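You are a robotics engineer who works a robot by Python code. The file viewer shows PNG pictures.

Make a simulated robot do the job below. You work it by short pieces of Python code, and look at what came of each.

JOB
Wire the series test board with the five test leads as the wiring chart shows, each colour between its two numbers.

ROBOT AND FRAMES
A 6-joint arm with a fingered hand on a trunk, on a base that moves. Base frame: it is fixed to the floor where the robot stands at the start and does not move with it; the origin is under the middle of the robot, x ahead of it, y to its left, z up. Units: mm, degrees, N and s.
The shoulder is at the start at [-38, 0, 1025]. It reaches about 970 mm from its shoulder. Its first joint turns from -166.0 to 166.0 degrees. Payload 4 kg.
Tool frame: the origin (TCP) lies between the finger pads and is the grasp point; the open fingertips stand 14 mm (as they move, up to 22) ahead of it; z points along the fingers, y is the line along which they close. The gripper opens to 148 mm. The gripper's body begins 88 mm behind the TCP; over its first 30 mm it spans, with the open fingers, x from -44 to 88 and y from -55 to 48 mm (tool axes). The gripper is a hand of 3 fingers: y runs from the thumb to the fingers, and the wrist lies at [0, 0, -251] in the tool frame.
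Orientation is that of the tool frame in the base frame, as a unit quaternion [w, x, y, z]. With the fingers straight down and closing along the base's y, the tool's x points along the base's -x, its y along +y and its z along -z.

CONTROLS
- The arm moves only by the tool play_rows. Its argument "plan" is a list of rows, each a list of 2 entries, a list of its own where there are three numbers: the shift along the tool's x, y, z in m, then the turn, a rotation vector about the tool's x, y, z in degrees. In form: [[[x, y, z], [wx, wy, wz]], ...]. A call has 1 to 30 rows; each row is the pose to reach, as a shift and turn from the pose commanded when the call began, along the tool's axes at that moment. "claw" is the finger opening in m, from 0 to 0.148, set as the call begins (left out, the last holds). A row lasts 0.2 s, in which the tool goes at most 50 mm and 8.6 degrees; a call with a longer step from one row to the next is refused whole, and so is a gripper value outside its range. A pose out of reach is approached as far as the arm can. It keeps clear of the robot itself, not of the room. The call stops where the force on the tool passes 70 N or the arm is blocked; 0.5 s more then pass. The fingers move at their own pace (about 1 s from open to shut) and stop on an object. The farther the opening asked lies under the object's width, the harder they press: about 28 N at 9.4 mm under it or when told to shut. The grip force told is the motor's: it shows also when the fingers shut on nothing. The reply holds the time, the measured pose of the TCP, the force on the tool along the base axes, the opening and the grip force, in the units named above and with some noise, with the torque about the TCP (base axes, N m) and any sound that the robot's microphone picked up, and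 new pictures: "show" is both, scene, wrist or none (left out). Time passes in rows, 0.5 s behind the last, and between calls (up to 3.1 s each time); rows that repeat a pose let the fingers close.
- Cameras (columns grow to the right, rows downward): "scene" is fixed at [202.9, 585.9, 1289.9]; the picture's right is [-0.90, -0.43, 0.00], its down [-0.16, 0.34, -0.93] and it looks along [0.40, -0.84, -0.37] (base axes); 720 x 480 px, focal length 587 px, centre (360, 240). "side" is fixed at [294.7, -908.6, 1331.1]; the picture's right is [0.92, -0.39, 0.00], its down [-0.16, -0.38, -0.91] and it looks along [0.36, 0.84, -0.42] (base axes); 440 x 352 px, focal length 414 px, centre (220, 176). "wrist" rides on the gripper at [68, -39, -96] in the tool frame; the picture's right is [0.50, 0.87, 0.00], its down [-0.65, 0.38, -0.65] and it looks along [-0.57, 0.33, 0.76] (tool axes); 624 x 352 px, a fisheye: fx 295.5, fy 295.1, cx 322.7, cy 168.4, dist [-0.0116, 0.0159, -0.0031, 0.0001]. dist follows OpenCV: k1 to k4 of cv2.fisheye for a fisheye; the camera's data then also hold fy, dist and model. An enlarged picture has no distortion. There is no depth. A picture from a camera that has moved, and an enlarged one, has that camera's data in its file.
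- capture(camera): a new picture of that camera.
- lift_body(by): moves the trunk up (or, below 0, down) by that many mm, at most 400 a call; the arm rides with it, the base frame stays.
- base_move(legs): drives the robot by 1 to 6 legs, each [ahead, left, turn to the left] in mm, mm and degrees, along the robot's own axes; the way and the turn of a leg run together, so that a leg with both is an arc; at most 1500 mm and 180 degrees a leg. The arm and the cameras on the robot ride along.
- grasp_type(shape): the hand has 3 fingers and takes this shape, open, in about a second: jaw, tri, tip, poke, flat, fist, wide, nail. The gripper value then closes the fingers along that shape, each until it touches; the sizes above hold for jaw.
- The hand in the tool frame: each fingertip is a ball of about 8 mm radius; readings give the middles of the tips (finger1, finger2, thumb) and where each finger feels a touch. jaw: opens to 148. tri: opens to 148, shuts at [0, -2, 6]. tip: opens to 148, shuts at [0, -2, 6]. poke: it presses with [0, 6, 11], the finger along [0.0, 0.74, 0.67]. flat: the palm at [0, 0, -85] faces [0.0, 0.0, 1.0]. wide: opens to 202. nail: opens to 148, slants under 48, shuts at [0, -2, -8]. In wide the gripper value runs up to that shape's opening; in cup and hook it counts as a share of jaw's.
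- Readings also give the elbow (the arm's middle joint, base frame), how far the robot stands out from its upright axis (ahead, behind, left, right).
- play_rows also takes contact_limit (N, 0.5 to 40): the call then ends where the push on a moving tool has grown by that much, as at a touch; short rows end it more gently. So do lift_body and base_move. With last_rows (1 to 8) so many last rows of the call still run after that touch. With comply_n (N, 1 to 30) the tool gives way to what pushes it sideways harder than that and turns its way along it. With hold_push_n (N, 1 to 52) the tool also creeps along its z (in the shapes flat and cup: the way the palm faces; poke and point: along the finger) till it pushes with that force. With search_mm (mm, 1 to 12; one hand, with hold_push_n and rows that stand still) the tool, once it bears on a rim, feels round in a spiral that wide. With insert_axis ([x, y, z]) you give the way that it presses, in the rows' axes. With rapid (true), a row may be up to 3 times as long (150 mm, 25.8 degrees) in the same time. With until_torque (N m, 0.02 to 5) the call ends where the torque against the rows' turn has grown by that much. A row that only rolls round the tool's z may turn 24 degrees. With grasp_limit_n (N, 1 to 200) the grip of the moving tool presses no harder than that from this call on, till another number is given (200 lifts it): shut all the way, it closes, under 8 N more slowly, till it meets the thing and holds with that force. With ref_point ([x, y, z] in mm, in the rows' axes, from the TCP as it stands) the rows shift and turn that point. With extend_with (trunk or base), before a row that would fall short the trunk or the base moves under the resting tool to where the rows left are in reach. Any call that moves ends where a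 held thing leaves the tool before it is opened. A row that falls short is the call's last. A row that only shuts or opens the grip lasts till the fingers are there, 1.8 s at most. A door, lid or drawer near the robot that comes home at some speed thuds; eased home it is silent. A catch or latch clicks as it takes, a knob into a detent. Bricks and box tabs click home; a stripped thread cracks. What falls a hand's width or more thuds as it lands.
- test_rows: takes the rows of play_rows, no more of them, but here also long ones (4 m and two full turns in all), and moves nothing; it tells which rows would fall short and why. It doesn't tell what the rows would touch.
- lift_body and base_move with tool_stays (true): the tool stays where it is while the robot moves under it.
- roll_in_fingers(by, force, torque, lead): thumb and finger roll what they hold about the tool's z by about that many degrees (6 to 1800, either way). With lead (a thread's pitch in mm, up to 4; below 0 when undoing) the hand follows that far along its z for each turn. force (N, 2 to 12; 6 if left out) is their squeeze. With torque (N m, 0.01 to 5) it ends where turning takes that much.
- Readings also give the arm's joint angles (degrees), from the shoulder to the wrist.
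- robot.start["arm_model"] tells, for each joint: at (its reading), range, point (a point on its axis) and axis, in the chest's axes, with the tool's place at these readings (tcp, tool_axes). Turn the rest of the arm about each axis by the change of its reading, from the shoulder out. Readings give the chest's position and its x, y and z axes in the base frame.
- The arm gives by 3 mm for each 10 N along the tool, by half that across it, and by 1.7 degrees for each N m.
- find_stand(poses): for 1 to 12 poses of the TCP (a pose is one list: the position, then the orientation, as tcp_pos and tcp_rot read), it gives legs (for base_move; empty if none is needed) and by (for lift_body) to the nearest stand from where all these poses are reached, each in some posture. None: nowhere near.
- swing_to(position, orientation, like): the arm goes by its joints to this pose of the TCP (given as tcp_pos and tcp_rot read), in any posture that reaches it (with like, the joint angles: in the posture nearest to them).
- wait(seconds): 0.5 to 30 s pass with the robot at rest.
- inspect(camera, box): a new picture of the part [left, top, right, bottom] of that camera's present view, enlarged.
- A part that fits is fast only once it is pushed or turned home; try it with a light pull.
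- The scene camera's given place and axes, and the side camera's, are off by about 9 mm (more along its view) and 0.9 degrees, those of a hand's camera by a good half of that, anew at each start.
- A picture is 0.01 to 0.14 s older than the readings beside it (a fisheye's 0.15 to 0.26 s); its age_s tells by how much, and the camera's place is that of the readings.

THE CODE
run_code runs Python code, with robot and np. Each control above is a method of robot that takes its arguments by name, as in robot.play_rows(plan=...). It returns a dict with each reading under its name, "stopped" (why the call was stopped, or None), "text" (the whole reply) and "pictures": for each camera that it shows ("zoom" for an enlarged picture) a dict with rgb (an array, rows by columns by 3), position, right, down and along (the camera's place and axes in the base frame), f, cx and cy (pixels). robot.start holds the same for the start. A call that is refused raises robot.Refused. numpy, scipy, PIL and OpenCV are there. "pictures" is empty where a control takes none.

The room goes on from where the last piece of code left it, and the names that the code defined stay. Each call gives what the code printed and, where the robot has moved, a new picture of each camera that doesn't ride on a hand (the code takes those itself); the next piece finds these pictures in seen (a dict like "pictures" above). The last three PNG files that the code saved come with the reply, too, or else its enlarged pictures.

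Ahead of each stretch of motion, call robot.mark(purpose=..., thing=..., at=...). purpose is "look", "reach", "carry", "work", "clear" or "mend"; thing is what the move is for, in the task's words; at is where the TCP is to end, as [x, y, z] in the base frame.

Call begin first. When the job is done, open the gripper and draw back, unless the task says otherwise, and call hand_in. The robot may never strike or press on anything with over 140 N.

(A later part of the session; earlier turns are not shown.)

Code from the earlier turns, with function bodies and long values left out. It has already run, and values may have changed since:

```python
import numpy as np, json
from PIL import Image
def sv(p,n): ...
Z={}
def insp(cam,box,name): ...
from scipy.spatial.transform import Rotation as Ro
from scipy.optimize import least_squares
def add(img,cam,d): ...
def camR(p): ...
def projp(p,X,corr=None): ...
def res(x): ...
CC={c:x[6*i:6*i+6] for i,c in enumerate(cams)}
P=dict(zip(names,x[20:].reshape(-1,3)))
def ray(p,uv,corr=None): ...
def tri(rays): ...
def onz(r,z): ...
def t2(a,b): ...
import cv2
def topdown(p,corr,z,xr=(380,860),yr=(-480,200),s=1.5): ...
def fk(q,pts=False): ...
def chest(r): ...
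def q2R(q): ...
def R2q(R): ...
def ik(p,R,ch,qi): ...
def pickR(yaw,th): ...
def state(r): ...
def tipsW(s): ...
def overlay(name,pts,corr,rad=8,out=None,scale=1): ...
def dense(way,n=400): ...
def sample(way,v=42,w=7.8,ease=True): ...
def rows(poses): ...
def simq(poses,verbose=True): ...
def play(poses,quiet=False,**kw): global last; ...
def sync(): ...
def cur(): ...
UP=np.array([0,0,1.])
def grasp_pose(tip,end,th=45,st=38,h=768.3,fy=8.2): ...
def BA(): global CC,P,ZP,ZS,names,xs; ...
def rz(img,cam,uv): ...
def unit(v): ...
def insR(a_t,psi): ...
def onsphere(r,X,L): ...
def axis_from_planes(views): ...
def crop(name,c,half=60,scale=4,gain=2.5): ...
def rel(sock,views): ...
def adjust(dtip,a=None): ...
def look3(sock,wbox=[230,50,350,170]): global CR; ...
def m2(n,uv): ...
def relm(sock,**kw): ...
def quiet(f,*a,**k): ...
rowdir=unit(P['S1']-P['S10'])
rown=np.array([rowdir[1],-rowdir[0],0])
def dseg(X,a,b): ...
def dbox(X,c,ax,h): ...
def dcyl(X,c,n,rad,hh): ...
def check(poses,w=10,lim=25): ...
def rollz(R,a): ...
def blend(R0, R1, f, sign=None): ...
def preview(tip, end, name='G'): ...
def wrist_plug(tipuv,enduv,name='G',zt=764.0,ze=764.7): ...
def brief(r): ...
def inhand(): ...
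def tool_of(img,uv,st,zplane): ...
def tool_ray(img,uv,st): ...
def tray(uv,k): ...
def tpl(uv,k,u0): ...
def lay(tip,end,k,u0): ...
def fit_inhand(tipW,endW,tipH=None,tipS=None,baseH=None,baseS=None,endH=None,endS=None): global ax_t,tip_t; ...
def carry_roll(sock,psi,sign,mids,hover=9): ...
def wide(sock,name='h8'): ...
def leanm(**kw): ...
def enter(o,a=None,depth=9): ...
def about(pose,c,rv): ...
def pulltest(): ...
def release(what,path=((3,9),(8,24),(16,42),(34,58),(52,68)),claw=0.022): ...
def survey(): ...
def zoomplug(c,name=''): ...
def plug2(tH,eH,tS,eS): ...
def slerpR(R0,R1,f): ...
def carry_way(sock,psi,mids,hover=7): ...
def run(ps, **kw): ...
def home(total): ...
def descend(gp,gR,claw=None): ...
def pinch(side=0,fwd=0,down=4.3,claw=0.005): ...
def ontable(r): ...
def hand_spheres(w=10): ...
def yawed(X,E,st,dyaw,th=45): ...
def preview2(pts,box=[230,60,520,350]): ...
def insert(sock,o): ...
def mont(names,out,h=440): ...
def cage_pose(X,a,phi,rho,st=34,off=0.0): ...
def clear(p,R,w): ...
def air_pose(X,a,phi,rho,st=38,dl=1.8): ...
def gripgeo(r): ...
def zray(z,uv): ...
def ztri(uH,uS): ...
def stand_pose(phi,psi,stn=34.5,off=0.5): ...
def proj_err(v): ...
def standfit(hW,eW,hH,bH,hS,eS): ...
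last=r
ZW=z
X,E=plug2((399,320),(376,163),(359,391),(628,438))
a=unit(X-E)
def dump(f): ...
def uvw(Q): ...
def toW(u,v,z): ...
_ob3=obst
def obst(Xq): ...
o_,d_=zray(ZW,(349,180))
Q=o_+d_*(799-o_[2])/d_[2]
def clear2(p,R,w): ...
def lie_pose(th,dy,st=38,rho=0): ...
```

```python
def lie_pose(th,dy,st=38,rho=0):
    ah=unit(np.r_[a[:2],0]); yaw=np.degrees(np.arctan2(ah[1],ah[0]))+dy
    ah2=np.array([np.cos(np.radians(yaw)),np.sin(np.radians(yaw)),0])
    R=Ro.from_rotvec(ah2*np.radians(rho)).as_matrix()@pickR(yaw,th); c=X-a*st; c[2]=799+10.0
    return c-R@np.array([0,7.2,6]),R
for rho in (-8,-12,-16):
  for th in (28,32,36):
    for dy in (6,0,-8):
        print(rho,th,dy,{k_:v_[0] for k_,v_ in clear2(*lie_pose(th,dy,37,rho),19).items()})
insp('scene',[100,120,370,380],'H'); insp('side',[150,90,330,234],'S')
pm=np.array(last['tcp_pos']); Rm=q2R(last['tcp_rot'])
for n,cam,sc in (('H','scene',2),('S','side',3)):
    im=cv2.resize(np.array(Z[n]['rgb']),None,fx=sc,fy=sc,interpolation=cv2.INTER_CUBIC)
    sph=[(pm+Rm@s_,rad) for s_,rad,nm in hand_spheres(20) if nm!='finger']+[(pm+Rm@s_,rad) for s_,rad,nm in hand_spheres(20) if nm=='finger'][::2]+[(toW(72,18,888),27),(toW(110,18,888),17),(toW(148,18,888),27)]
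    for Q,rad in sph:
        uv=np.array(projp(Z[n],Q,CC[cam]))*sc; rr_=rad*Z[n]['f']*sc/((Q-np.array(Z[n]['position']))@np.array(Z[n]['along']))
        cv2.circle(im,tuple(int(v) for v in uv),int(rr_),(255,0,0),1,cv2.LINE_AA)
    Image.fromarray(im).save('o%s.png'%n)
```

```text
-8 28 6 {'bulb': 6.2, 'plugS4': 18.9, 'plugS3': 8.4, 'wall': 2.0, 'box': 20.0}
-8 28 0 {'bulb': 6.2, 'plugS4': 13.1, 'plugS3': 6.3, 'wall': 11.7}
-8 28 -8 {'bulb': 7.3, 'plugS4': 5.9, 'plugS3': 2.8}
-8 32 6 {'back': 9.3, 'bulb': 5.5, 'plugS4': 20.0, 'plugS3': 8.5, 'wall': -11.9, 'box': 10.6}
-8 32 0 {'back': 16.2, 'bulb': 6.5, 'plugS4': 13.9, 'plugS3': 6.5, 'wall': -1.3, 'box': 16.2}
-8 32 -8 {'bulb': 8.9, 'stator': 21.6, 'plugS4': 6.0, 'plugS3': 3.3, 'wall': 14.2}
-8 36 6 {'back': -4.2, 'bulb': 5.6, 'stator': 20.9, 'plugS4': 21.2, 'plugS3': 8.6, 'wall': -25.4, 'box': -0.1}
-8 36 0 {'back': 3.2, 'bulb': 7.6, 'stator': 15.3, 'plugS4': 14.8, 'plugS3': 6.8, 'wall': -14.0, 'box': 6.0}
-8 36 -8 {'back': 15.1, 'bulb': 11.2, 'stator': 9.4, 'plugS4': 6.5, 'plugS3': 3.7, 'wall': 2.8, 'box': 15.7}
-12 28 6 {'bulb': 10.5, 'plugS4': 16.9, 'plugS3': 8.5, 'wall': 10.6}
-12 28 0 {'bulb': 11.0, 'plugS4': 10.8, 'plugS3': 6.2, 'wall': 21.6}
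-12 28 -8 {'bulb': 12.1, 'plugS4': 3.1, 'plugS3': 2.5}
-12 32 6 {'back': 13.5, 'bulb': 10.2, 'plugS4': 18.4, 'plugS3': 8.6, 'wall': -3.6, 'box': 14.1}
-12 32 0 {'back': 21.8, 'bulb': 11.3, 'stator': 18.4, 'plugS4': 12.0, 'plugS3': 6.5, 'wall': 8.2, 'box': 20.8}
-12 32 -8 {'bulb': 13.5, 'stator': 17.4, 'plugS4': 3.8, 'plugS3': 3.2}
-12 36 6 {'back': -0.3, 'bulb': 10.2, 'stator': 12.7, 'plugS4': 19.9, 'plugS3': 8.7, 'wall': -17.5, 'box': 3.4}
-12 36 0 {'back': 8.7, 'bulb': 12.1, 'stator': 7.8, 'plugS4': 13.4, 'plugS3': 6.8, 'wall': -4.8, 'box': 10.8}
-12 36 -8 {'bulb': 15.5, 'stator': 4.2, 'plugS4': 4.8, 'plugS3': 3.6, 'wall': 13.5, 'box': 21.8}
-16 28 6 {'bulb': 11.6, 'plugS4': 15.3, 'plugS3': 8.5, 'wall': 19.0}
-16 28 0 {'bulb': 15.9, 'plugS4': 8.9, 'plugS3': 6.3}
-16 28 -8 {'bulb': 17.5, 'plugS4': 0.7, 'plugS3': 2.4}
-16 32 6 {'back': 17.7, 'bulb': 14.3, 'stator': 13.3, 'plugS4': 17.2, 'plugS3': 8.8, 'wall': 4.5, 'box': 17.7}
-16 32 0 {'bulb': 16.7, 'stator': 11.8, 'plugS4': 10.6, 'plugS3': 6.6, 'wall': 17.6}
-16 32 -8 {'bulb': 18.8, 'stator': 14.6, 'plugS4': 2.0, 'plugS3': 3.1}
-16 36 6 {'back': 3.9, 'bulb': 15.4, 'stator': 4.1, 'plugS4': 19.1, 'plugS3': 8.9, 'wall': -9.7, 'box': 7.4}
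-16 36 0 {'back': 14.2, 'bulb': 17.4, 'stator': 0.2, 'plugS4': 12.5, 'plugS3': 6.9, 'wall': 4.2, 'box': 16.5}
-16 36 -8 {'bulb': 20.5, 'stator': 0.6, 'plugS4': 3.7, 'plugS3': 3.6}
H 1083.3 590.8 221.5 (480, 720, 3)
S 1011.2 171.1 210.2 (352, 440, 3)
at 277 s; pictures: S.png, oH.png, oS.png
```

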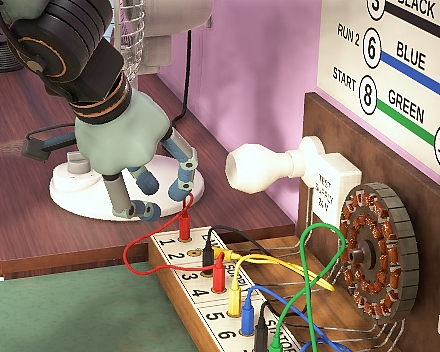

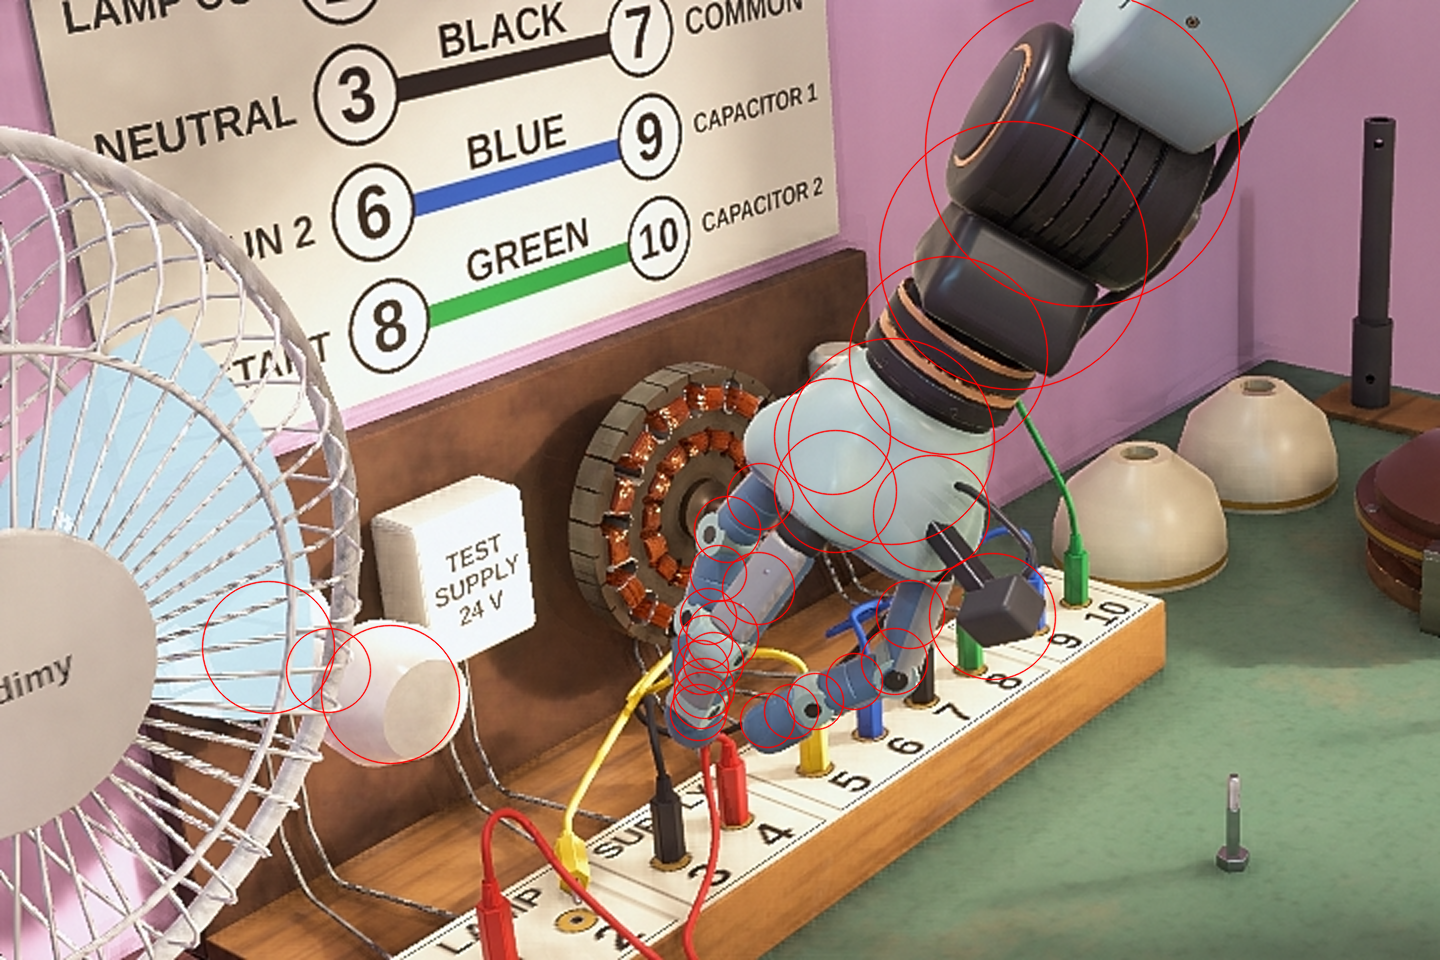

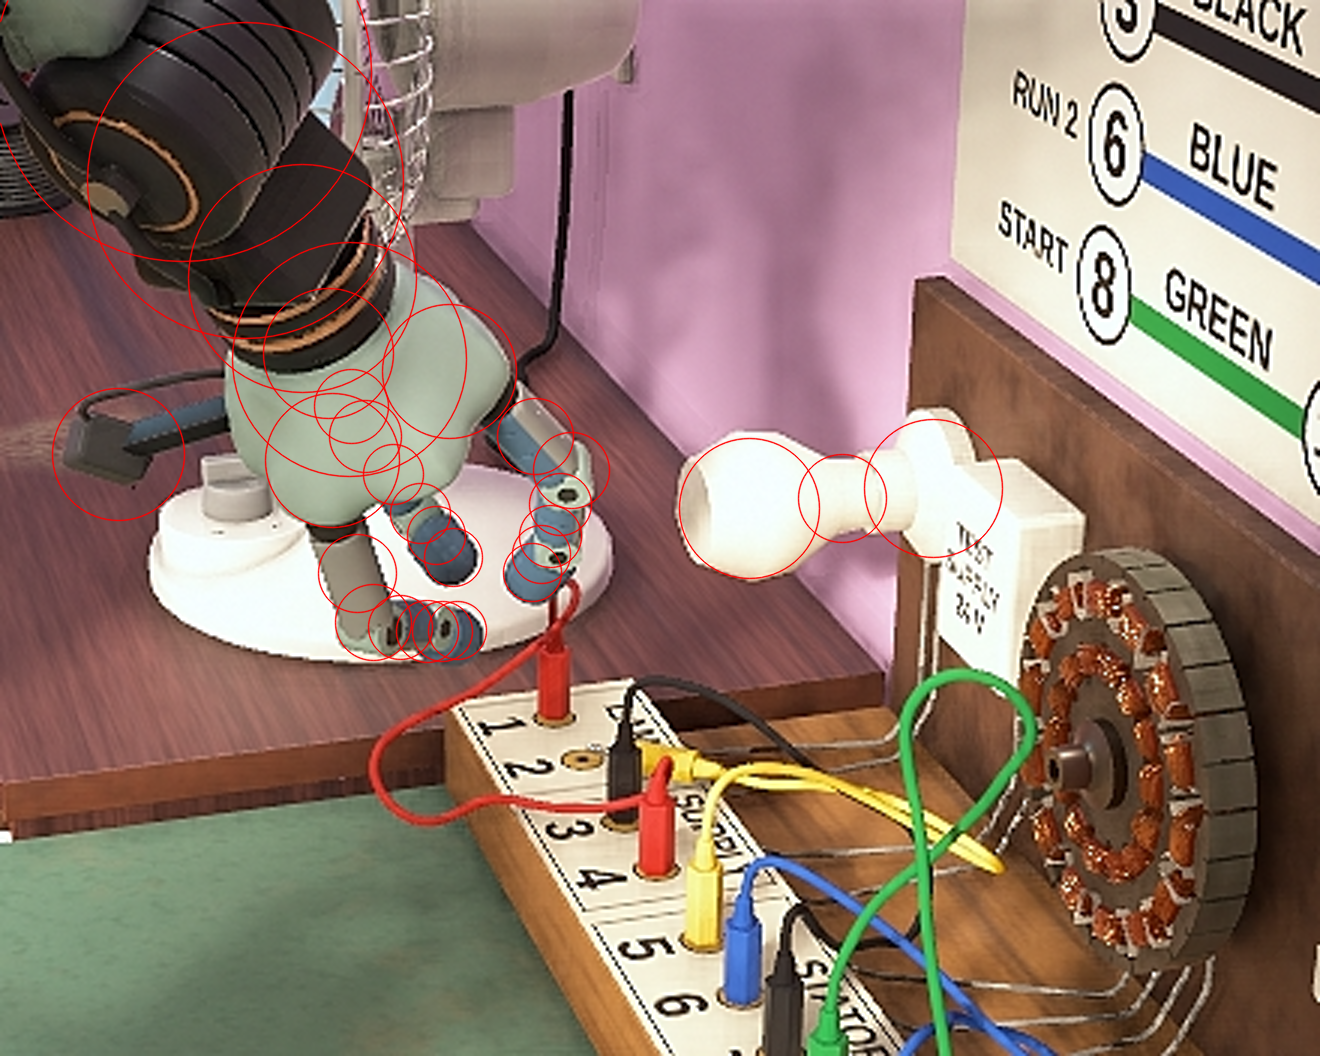

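```python
_ob4=obst
def obst(Xq):
    o=_ob4(Xq); o['bulb']=min(o['bulb'],np.linalg.norm(Xq-toW(73,18,889))-29.5); return o
gp,gR=lie_pose(31,-1,37,-12)
print(gp,clear2(gp,gR,19))
HS=hand_spheres(19)
def minclear(p,R):
    m=1e9;who=None
    for s_,rad,nm in HS:
        if nm=='cam': rad=19
        for k_,d_ in obst(p+R@s_).items():
            if k_=='strip': continue
            d_=d_-rad+(6 if k_.startswith('plug') else 0)
            if d_<m: m,who=d_,(k_,nm)
    return m,who
for h in (12,25,45,70,100):
    best=[]
    for du in range(-24,13,4):
        for dv in range(-24,9,4):
            if np.hypot(du,dv)>0.45*h: continue
            m,who=minclear(gp+rown*du+rowdir*dv+UP*h,gR); best.append((round(m,1),du,dv,who))
    best.sort(key=lambda t:-t[0]); print(h,best[:4],[b for b in best if b[1]==0 and b[2]==0])
```

```text
[752.6    3.35 817.66] {'bulb': (7.9, 'cam'), 'stator': (20.9, 'wrist'), 'plugS4': (10.7, 'finger'), 'plugS3': (6.1, 'finger'), 'wall': (13.6, 'wrist')}
12 [(np.float64(11.6), 0, -4, ('plugS3', 'finger')), (np.float64(9.6), 4, 0, ('wall', 'wrist')), (np.float64(9.1), 0, 0, ('bulb', 'finger')), (np.float64(8.1), -4, 0, ('plugS3', 'finger'))] [(np.float64(9.1), 0, 0, ('bulb', 'finger'))]
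25 [(np.float64(10.4), 0, -8, ('bulb', 'finger')), (np.float64(9.6), 4, -8, ('wall', 'wrist')), (np.float64(8.3), -4, -8, ('plugS3', 'finger')), (np.float64(7.6), 4, -4, ('bulb', 'finger'))] [(np.float64(3.0), 0, 0, ('bulb', 'finger'))]
45 [(np.float64(13.6), 0, -20, ('wall', 'wrist')), (np.float64(13.6), 0, -16, ('wall', 'wrist')), (np.float64(12.2), -4, -16, ('plugS3', 'finger')), (np.float64(10.8), -4, -12, ('bulb', 'finger'))] [(np.float64(-1.3), 0, 0, ('bulb', 'finger'))]
70 [(np.float64(27.6), -20, -24, ('bulb', 'finger')), (np.float64(26.0), -16, -24, ('bulb', 'finger')), (np.float64(25.8), -24, -20, ('bulb', 'finger')), (np.float64(24.6), -12, -24, ('bulb', 'finger'))] [(np.float64(-2.0), 0, 0, ('bulb', 'finger'))]
100 [(np.float64(37.6), -24, -24, ('wall', 'wrist')), (np.float64(35.5), -24, -20, ('bulb', 'finger')), (np.float64(33.6), -20, -24, ('wall', 'wrist')), (np.float64(33.5), -20, -20, ('bulb', 'finger'))] [(np.float64(9.6), 0, 0, ('bulb', 'finger'))]
at 277 s; pictures: none, as the robot has not moved
```

```python
insp('wrist',[150,90,330,270],'W')
insp('scene',[180,280,300,370],'H')
insp('side',[225,165,300,225],'S')
Image.open('S.png').resize((880,704),Image.BICUBIC).save('S.png')
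```

```text
W 863.7 601.5 268.8 (624, 624, 3)
H 3129.6 1000.0 -213.3 (480, 720, 3)
S 2426.9 -29.3 64.5 (352, 440, 3)
at 277 s; pictures: W.png, H.png, S.png
```

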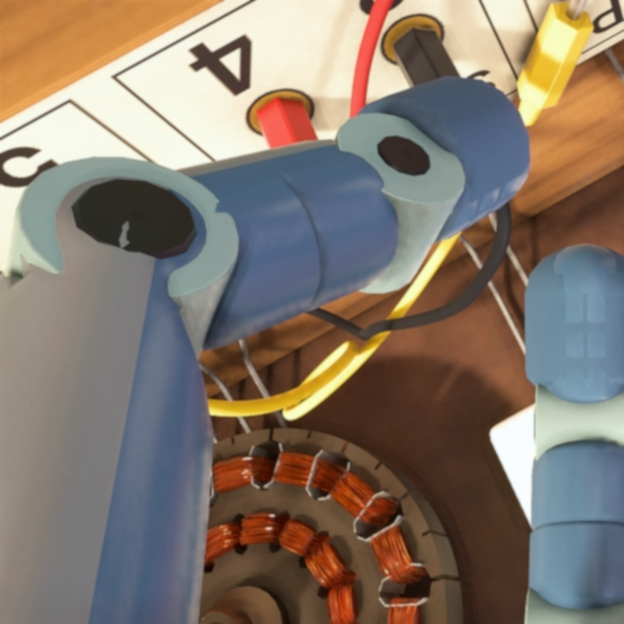

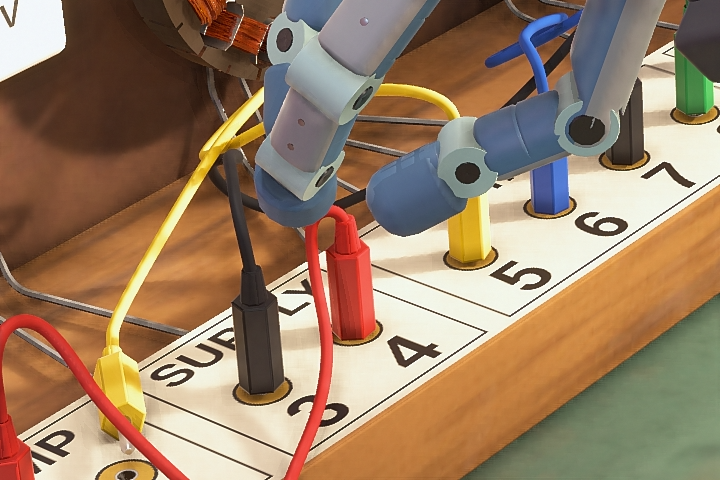

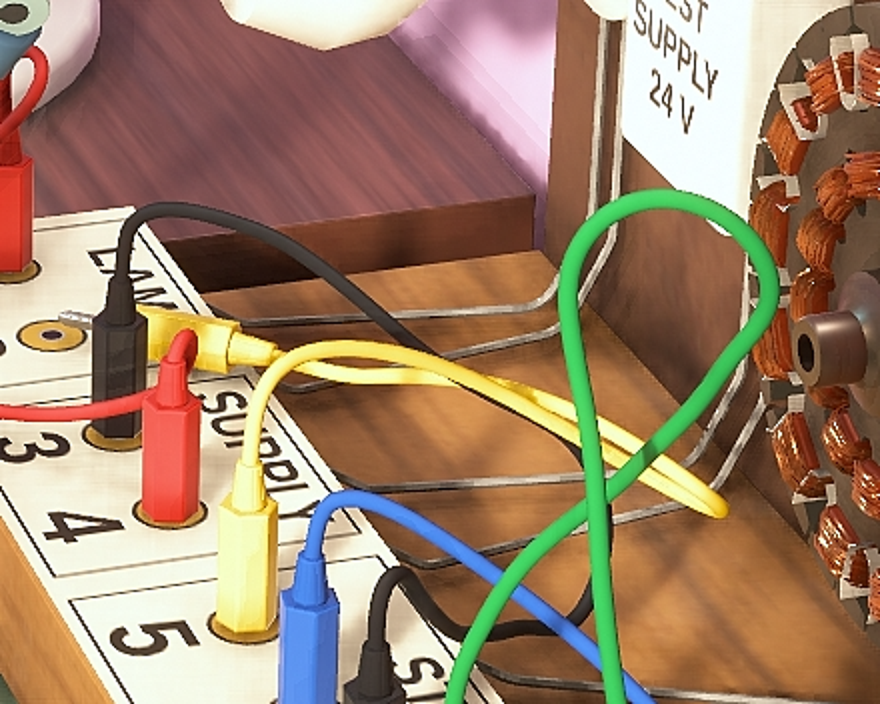

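```python
def dens(pts,n=25):
    pts=np.array(pts,float); return np.concatenate([np.linspace(pts[i],pts[i+1],n,endpoint=False) for i in range(len(pts)-1)]+[pts[-1:]])
def tri2(uH,uS):
    return tri([rz('H',uH,'scene') ,rz('S',np.array(uS)/2,'side')]) if False else None
import contextlib
def pt(uH,uS):
    def f_(Q): return np.r_[(np.array(projp(Z['H'],Q,CC['scene']))-uH)/2,(np.array(projp(Z['S'],Q,CC['side']))-np.array(uS)/2)]
    so=least_squares(f_,[770,-50,830.]); return so.x,np.linalg.norm(so.fun)
def match(Hp,Sp):
    D=dens(Hp,8); out=[]
    for uS in Sp:
        c_=sorted([(pt(uH,uS)[1],i) for i,uH in enumerate(D)])[:3]
        Q,e_=pt(D[c_[0][1]],uS); out.append(Q); print(uvw(Q),round(e_,1),[ (i,round(e,1)) for e,i in c_])
    return np.array(out)
BK=match([(252,268),(238,210),(229,160),(222,154),(214,170),(222,190),(250,205)],[(122,280),(128,232),(165,210),(250,230),(340,282),(410,345),(500,402)])
YL=match([(113,345),(130,295),(170,220),(205,165),(240,140),(262,130)],[(275,355),(340,375),(420,378),(510,388),(600,425)])
for nm,s_ in (('f1',30),('f2',150),('th',270)):
    u_=np.array([np.cos(np.radians(s_)),np.sin(np.radians(s_)),0]); r0=8+21/2
    print(nm,[uvw(gp+gR@q_) for q_ in (u_*(r0+1.5)+[0,0,6],u_*(r0+13.5)+[0,0,-10],u_*(r0*0.4+42)+[0,0,-40],u_*38+[0,0,-82])])
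```

```text
[  0.2 -52.9 838.8] 0.3 [(0, np.float64(0.3)), (1, np.float64(2.3)), (2, np.float64(4.9))]
[  1.6 -52.2 850.5] 0.3 [(5, np.float64(0.3)), (6, np.float64(2.3)), (4, np.float64(2.9))]
[  8.6 -57.1 857.2] 0.5 [(10, np.float64(0.5)), (44, np.float64(0.6)), (43, np.float64(0.9))]
[ 24.3 -70.4 856.4] 0.1 [(15, np.float64(0.1)), (35, np.float64(0.3)), (34, np.float64(0.7))]
[ 42.3 -80.7 845.9] 0.2 [(31, np.float64(0.2)), (19, np.float64(0.2)), (30, np.float64(0.2))]
[ 55.2 -92.4 834.2] 0.3 [(34, np.float64(0.3)), (15, np.float64(0.5)), (35, np.float64(0.7))]
[  69.6 -110.9  827. ] 0.2 [(16, np.float64(0.2)), (17, np.float64(0.3)), (32, np.float64(0.4))]
[ 43.9 -37.3 806.3] 1.5 [(0, np.float64(1.5)), (1, np.float64(2.8)), (2, np.float64(4.1))]
[ 55.1 -50.1 805.3] 0.5 [(4, np.float64(0.5)), (5, np.float64(0.9)), (3, np.float64(1.8))]
[ 64.6 -76.4 816.7] 0.8 [(14, np.float64(0.8)), (13, np.float64(0.8)), (12, np.float64(2.5))]
[  74.3 -105.1  826.7] 0.7 [(24, np.float64(0.7)), (25, np.float64(0.8)), (26, np.float64(0.9))]
[  90.3 -116.9  819.6] 7.1 [(24, np.float64(7.1)), (25, np.float64(7.2)), (26, np.float64(7.4))]
f1 [array([ 43.2, -14.1, 811.2]), array([ 58.6, -16.5, 823.7]), array([ 82.8, -23.3, 847.6]), array([ 84.3, -47.7, 883.7])]
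f2 [array([ 21.5, -40.1, 804. ]), array([ 23.9, -58.2, 812.2]), array([ 29.2, -87.6, 829.9]), array([ 43.1, -97.1, 870. ])]
th [array([ 10.5, -13.1, 822.7]), array([  6.3, -15. , 842.2]), array([  2.1, -20.9, 876.1]), array([ 22.2, -45.8, 905.6])]
at 277 s; pictures: none, as the robot has not moved
```

```python
cg=gp+gR@np.array([0,7.2,6])
def viap(du,dv,h,dyaw):
    Q=Ro.from_rotvec(UP*np.radians(dyaw)).as_matrix()
    return cg+Q@(gp-cg)+rown*du+rowdir*dv+UP*h,Q@gR
HS=hand_spheres(21)
BKd=dens(BK,6)
def f2tip(p_,R_):
    t_=p_+R_@np.array([-17.3,10,6]); i=np.argmin(np.linalg.norm(BKd-t_,axis=1)); return uvw(t_),uvw(BKd[i]),round(float(np.linalg.norm(BKd[i]-t_)))
V_=[(-28,-10,105,-14),(-13,-4,70,-14),(-3,-3,45,-12),(0,-3,25,-7),(0,-1.5,12,-3),(0,0,0,0)]
for v_ in V_:
    q_=viap(*v_); print(v_,{k_:d_ for k_,d_ in clear2(*q_,21).items()},'\n    ',f2tip(*q_))
p,R=cur()
way=[(p,R),(np.array([688,-12,925.]),slerpR(R,viap(*V_[0])[1],0.5))]+[viap(*v_) for v_ in V_[:4]]
ps=sample(way,v=16,w=6.5); print(len(ps)); check(ps,21,40)
print([round(minclear(*q_)[0]) for q_ in ps])
print(robot.test_rows(plan=rows(ps))['text'] if len(ps)<=30 else '')
```

```text
(-28, -10, 105, -14) {} 
     (array([ -9.7, -47.6, 909. ]), array([  8.6, -57.1, 857.2]), 56)
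(-13, -4, 70, -14) {'bulb': (12.3, 'finger'), 'plugS3': (21.5, 'finger')} 
     (array([  5.3, -41.5, 874. ]), array([  8.6, -57.1, 857.2]), 23)
(-3, -3, 45, -12) {'bulb': (9.3, 'finger'), 'plugS4': (18.7, 'finger'), 'plugS3': (5.8, 'finger')} 
     (array([ 15.7, -41. , 849. ]), array([  3.9, -53.9, 852.7]), 18)
(0, -3, 25, -7) {'bulb': (11.6, 'finger'), 'plugS4': (9.7, 'finger'), 'plugS3': (5.1, 'finger')} 
     (array([ 19.8, -41.9, 829. ]), array([  0.2, -52.9, 838.8]), 25)
(0, -1.5, 12, -3) {'bulb': (12.6, 'finger'), 'plugS4': (9.9, 'finger'), 'plugS3': (4.4, 'finger'), 'wall': (19.8, 'wrist')} 
     (array([ 20.8, -41.1, 816. ]), array([  0.2, -52.9, 838.8]), 33)
(0, 0, 0, 0) {'bulb': (7.9, 'cam'), 'stator': (20.9, 'wrist'), 'plugS4': (10.5, 'finger'), 'plugS3': (5.8, 'finger'), 'wall': (13.6, 'wrist')} 
     (array([ 21.5, -40.1, 804. ]), array([  0.2, -52.9, 838.8]), 43)
24
n 24 qmin [  2.  15.  45.  23.  21. -80.   0.] qmax [  7.  55. 113.  52.  84.  41.   0.] step [ 1.  3.  4. 10.  4. 16.  0.] 
 qend [ 6.  55.5 44.6 31.4 84.4 37.2  0. ]
{'strip': (19.5, 'finger', 23), 'bulb': (9.3, 'finger', 20), 'stator': (38.6, 'palm', 23), 'plugS4': (9.7, 'finger', 23), 'plugS3': (4.9, 'finger', 21), 'wall': (28.3, 'wrist', 23), 'box': (27.9, 'palm', 23)}
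[60, 62, 65, 67, 69, 71, 72, 72, 71, 70, 68, 64, 61, 58, 54, 50, 44, 31, 21, 13, 9, 10, 11, 11]
every row is in reach
fingertips at the last pose, as now bent (base frame): [[769.0, 8.0, 838.0], [745.0, -10.0, 832.0], [741.0, 16.0, 849.0]]
at 277 s; pictures: scene, side
```

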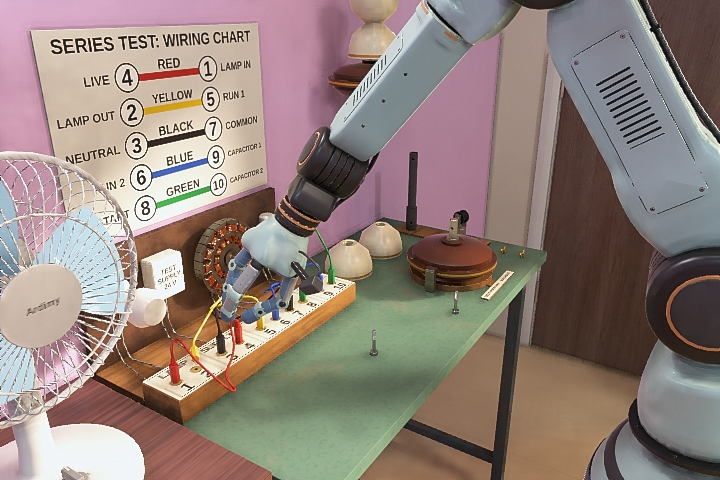

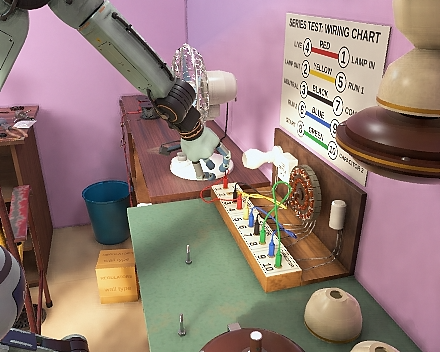

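```python
way=[(p,R),(np.array([688,-12,922.]),slerpR(R,viap(*V_[0])[1],0.5)),viap(-28,-10,102,-14),viap(*V_[1])]
ps=sample(way,v=20,w=6.8); print(len(ps)); check(ps,21,40)
robot.mark(purpose='mend',thing='yellow plug that came out of socket 2: pick it up again',at=[float(v) for v in gp.round()])
r=play(ps+[ps[-1]],claw=0.021,grasp_limit_n=200,quiet=True); brief(r)
print(clear2(np.array(r['tcp_pos']),q2R(r['tcp_rot']),21))
insp('scene',[110,170,330,390],'H'); insp('side',[200,100,340,230],'S'); Image.open('S.png').resize((880,704),Image.BICUBIC).save('S.png')
preview2([X,X-a*16,X-a*44,E],box=[200,20,520,340])
```

```text
20
n 20 qmin [  2.  15.  57.  24.  21. -80.   0.] qmax [  7.  46. 113.  52.  80.  41.   0.] step [ 1.  3.  5. 10.  4. 16.  0.] 
 qend [ 6.6 45.8 56.7 33.4 79.4 41.1  0. ]
{'bulb': (12.3, 'finger', 19), 'plugS4': (37.1, 'finger', 19), 'plugS3': (21.5, 'finger', 19)}
cmd-meas [-0.45 -0.59  0.06] [ 0.14  0.15 -0.31]
{'stopped': None, 'tcp_pos': [740.0, 2.4, 887.6], 'ft_force': [-0.8, -0.1, 0.1], 'width': 20.5, 'grip_force': 0.1, 'fingertips': [[15.8, 8.6, 6.6], [-16.0, 9.4, 5.3], [-0.4, -17.9, 5.6]], 'touch': None, 'heard': None}
{'bulb': (11.4, 'finger'), 'plugS3': (21.7, 'finger')}
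H 1280.3 665.5 152.7 (480, 720, 3)
S 1120.1 84.6 205.8 (352, 440, 3)
at 282 s; pictures: scene, side, H.png, S.png, G.png
```

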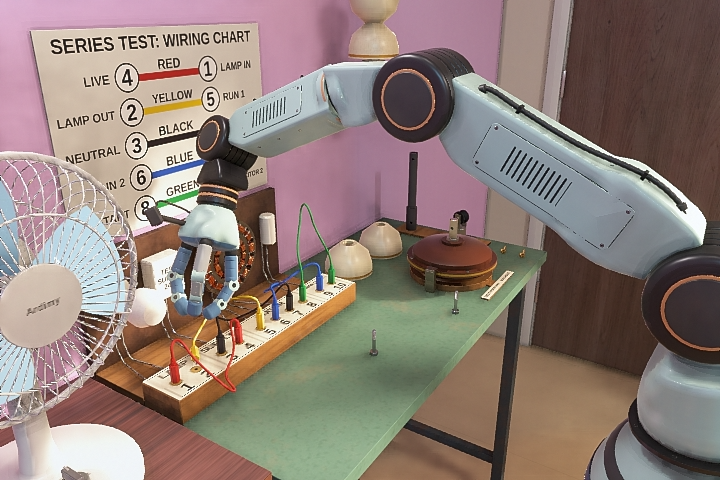

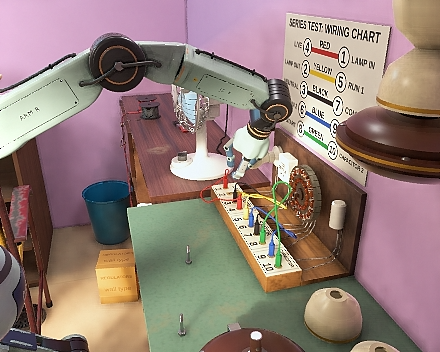

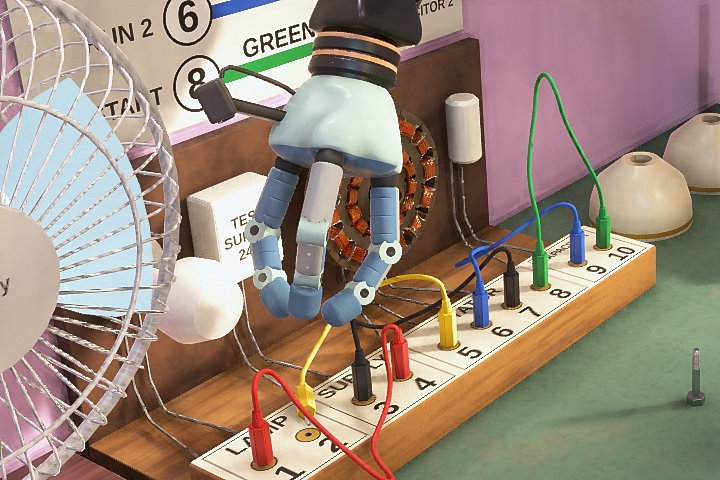

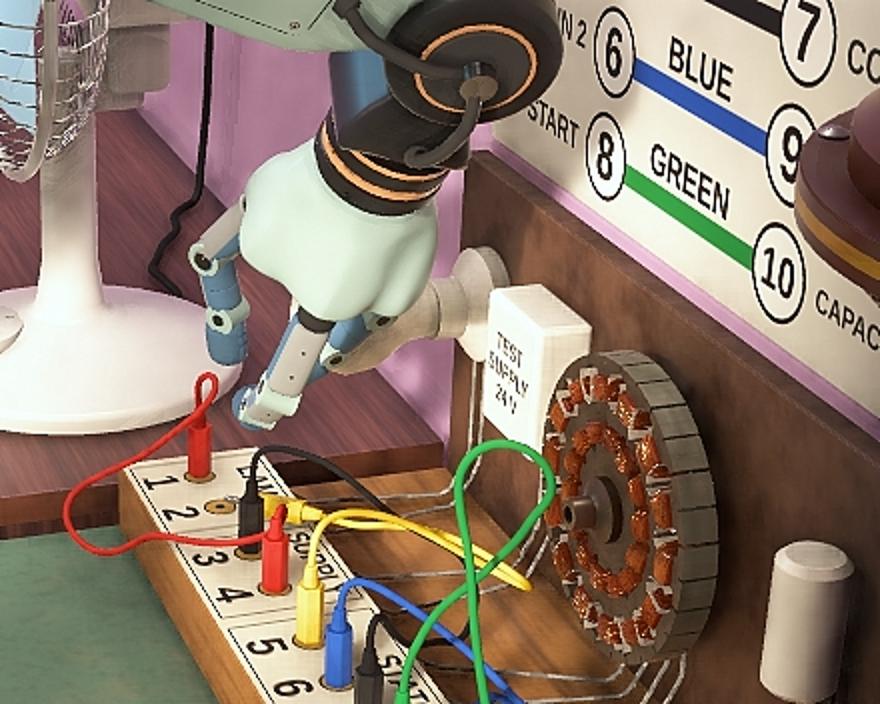

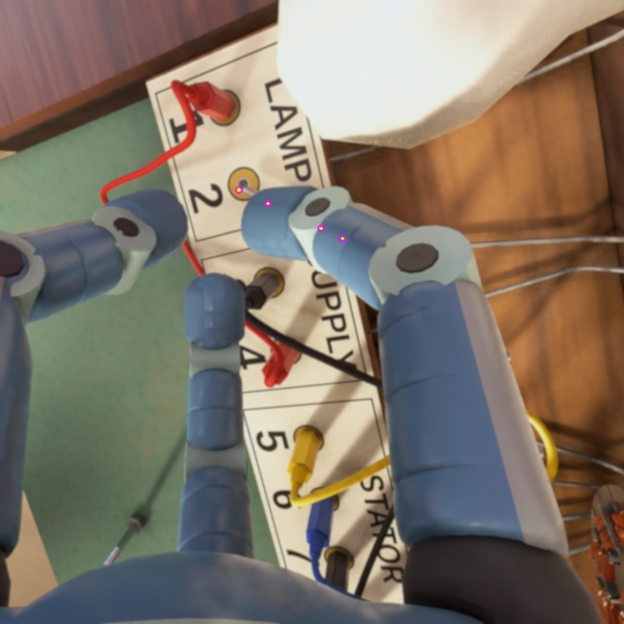

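```python
dc=cur()[0]-np.array(r['tcp_pos']); dc[2]=0
way=[cur()]+[(viap(*v_)[0]+dc*0.7,viap(*v_)[1]) for v_ in (V_[2],V_[3],(0,-1.2,14,-3.5))]
ps=sample(way,v=7,w=3); print(len(ps))
r=play(ps+[ps[-1]],quiet=True,contact_limit=4); brief(r)
print(clear2(np.array(r['tcp_pos']),q2R(r['tcp_rot']),21))
insp('scene',[130,260,280,400],'H'); insp('side',[205,140,305,220],'S'); Image.open('S.png').resize((880,704),Image.BICUBIC).save('S.png')
preview2([X,X-a*16,X-a*44,E],box=[220,20,480,280])
```

```text
10
cmd-meas [-0.25  0.   -0.37] [0. 0. 0.]
{'stopped': "stopped in row 9: the force on the tool changed by as much as was asked; the commanded pose now lies on the row's line, as far along as the tool got", 'tcp_pos': [751.9, 0.7, 848.1], 'ft_force': [1.5, 0.6, 1.5], 'width': 19.9, 'grip_force': 0.0, 'fingertips': [[15.8, 8.6, 6.6], [-16.0, 10.2, 6.0], [-0.4, -17.9, 5.6]], 'touch': None, 'heard': None}
{'bulb': (9.9, 'finger'), 'plugS4': (12.8, 'finger'), 'plugS3': (6.0, 'finger')}
H 2011.9 891.4 -68.6 (480, 720, 3)
S 1820.2 66.0 158.4 (352, 440, 3)
at 284 s; pictures: scene, side, H.png, S.png, G.png
```

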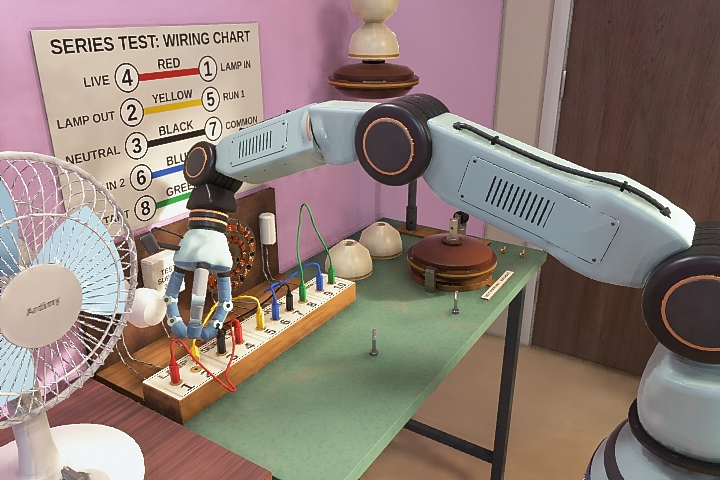

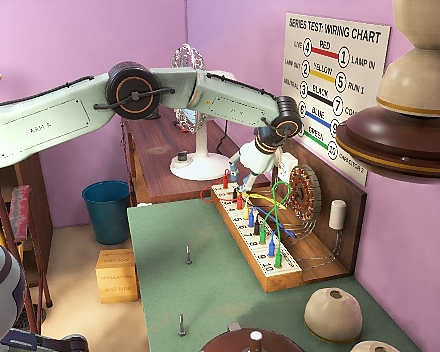

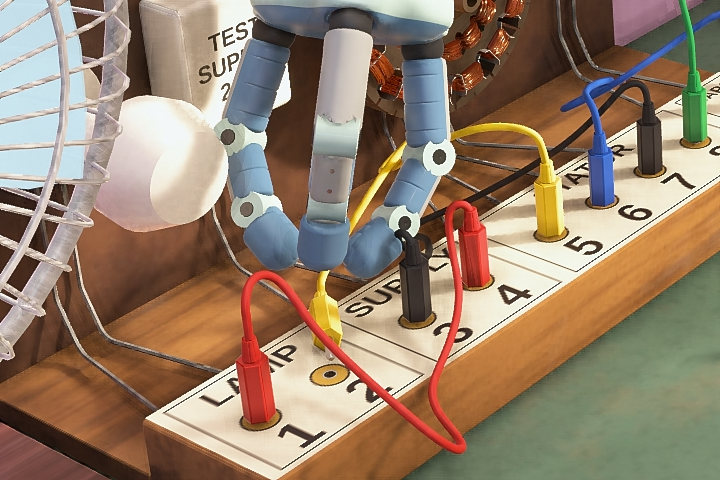

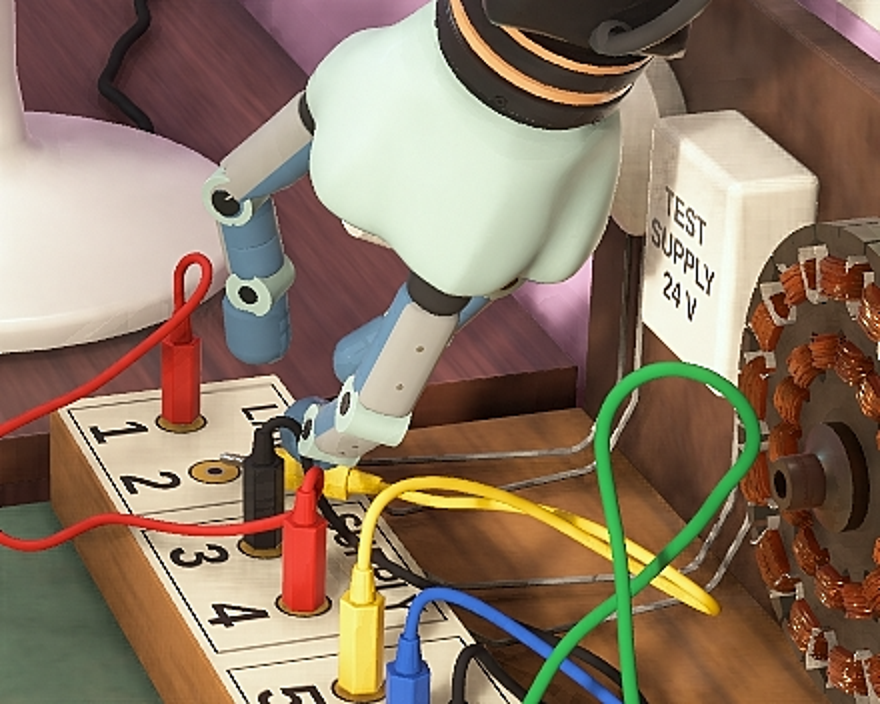

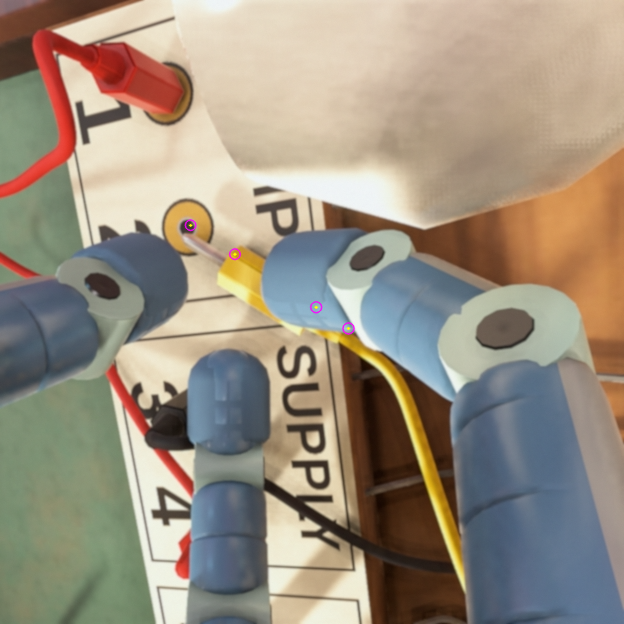

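```python
way=[cur(),viap(1,-2,20,-4.5),viap(1,-1,10,-1.5)]
ps=sample(way,v=4,w=2,ease=False); print(len(ps))
r=play(ps+[ps[-1]]*2,quiet=True,contact_limit=6); brief(r); print(r.get('mean force'))
print(clear2(np.array(r['tcp_pos']),q2R(r['tcp_rot']),21))
insp('scene',[165,305,255,385],'H'); insp('side',[215,170,275,220],'S'); Image.open('S.png').resize((880,704),Image.BICUBIC).save('S.png')
preview2([X,X-a*16,X-a*44,E],box=[230,30,450,250])
```

```text
6
cmd-meas [-1.    1.13  0.36] [-0.24 -0.01 -0.69]
{'stopped': None, 'tcp_pos': [754.5, 1.2, 827.3], 'ft_force': [0.5, -0.4, 0.3], 'width': 20.1, 'grip_force': 0.0, 'fingertips': [[15.8, 8.6, 6.6], [-16.0, 10.2, 6.0], [-0.4, -17.9, 5.6]], 'touch': None, 'heard': None}
[0.41, -0.04, 0.43]
{'bulb': (13.1, 'finger'), 'plugS4': (14.4, 'finger'), 'plugS3': (7.4, 'finger'), 'wall': (13.0, 'wrist'), 'box': (21.5, 'palm')}
H 3520.8 1260.0 -390.0 (480, 720, 3)
S 2912.3 44.0 42.2 (352, 440, 3)
at 286 s; pictures: scene, side, H.png, S.png, G.png
```

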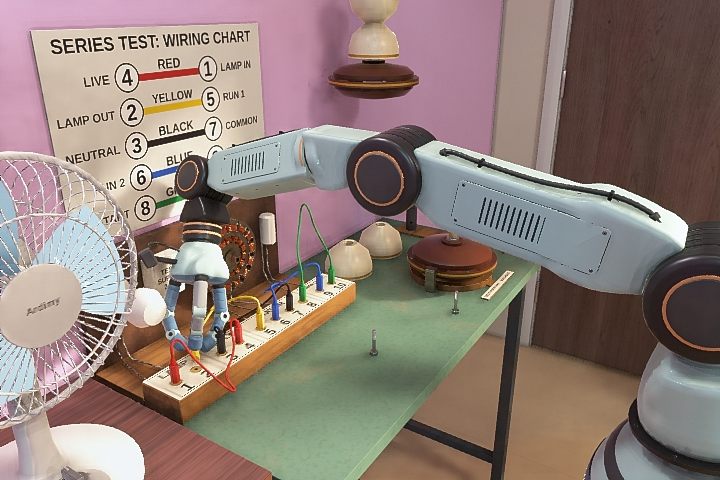

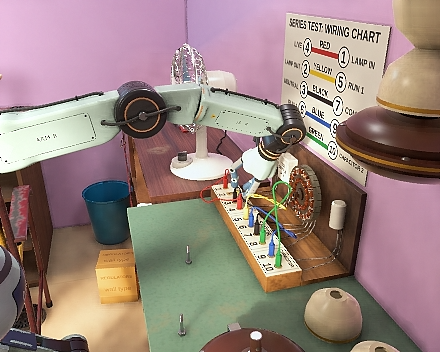

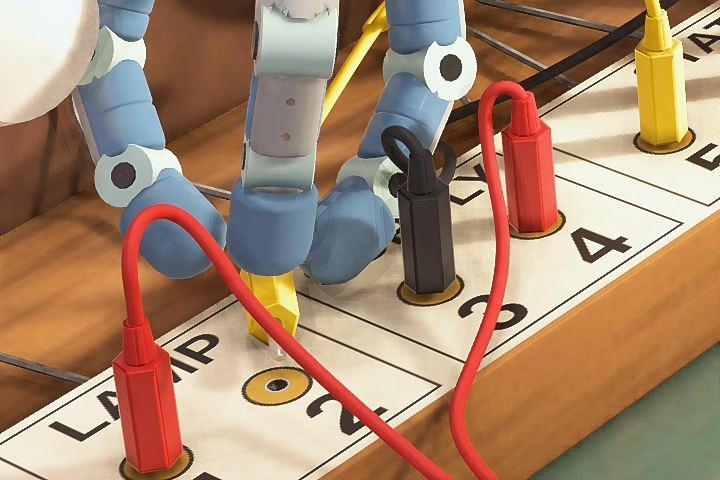

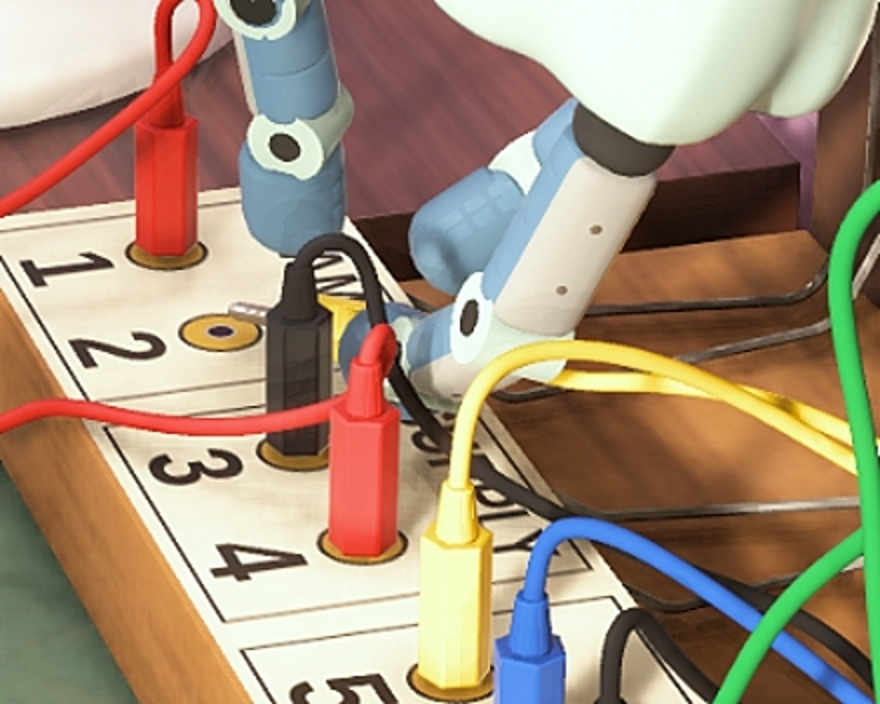

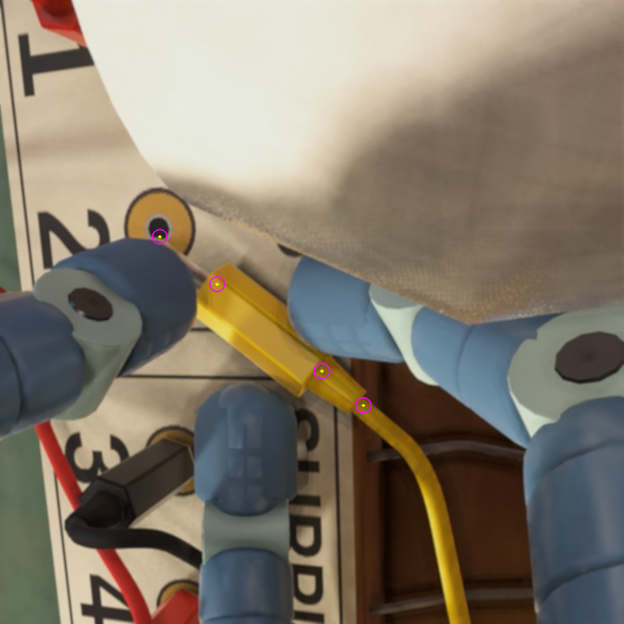

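```python
g0=gp+np.array([-0.4,0.3,0])
p,R=cur()
ps=[(np.r_[(p+(g0-p)*f)[:2],gp[2]+z_],slerpR(R,gR,f)) for f,z_ in ((0.6,7.5),(1,5.5),(1,3.5),(1,1.5),(1,-0.5),(1,-2.5))]
r=play(ps,quiet=True,contact_limit=3); brief(r)
pm=np.array(r['tcp_pos']); Rm=q2R(r['tcp_rot'])
print('tips',[uvw(pm+Rm@np.array(t_)) for t_ in r['fingertips']],'touch',[None if t_ is None else uvw(pm+Rm@np.array(t_)) for t_ in (r.get('touch') or [])])
print('plug tip/38 in tool',Rm.T@(X-pm),Rm.T@(X-a*38-pm))
print(clear2(pm,Rm,21))
insp('scene',[165,305,255,385],'H'); insp('side',[215,170,275,220],'S'); Image.open('S.png').resize((880,704),Image.BICUBIC).save('S.png')
preview2([X,X-a*16,X-a*44,E],box=[230,30,450,250])
```

```text
cmd-meas [ 0.03  0.02 -0.3 ] [0. 0. 0.]
{'stopped': "stopped in row 6: the force on the tool changed by as much as was asked; the commanded pose now lies on the row's line, as far along as the tool got", 'tcp_pos': [752.7, 3.5, 820.3], 'ft_force': [-0.4, 0.3, 1.3], 'width': 20.1, 'grip_force': 0.0, 'fingertips': [[15.8, 8.6, 6.6], [-15.7, 9.9, 5.7], [-0.4, -17.9, 5.6]], 'touch': [None, [-12.7, 11.6, 14.1], None], 'heard': None}
tips [array([ 41. , -14. , 813.7]), array([ 22.7, -38.8, 807.2]), array([ 11.9, -14.6, 824.6])] touch [None, array([ 23.4, -33.4, 800. ]), None]
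plug tip/38 in tool [ -1.9  -21.02  30.64] [-1.44 11.09 10.33]
{'bulb': (10.4, 'cam'), 'plugS4': (11.9, 'finger'), 'plugS3': (6.1, 'finger'), 'wall': (12.0, 'wrist')}
H 3520.8 1260.0 -390.0 (480, 720, 3)
S 2912.3 44.0 42.2 (352, 440, 3)
at 288 s; pictures: scene, side, H.png, S.png, G.png
```

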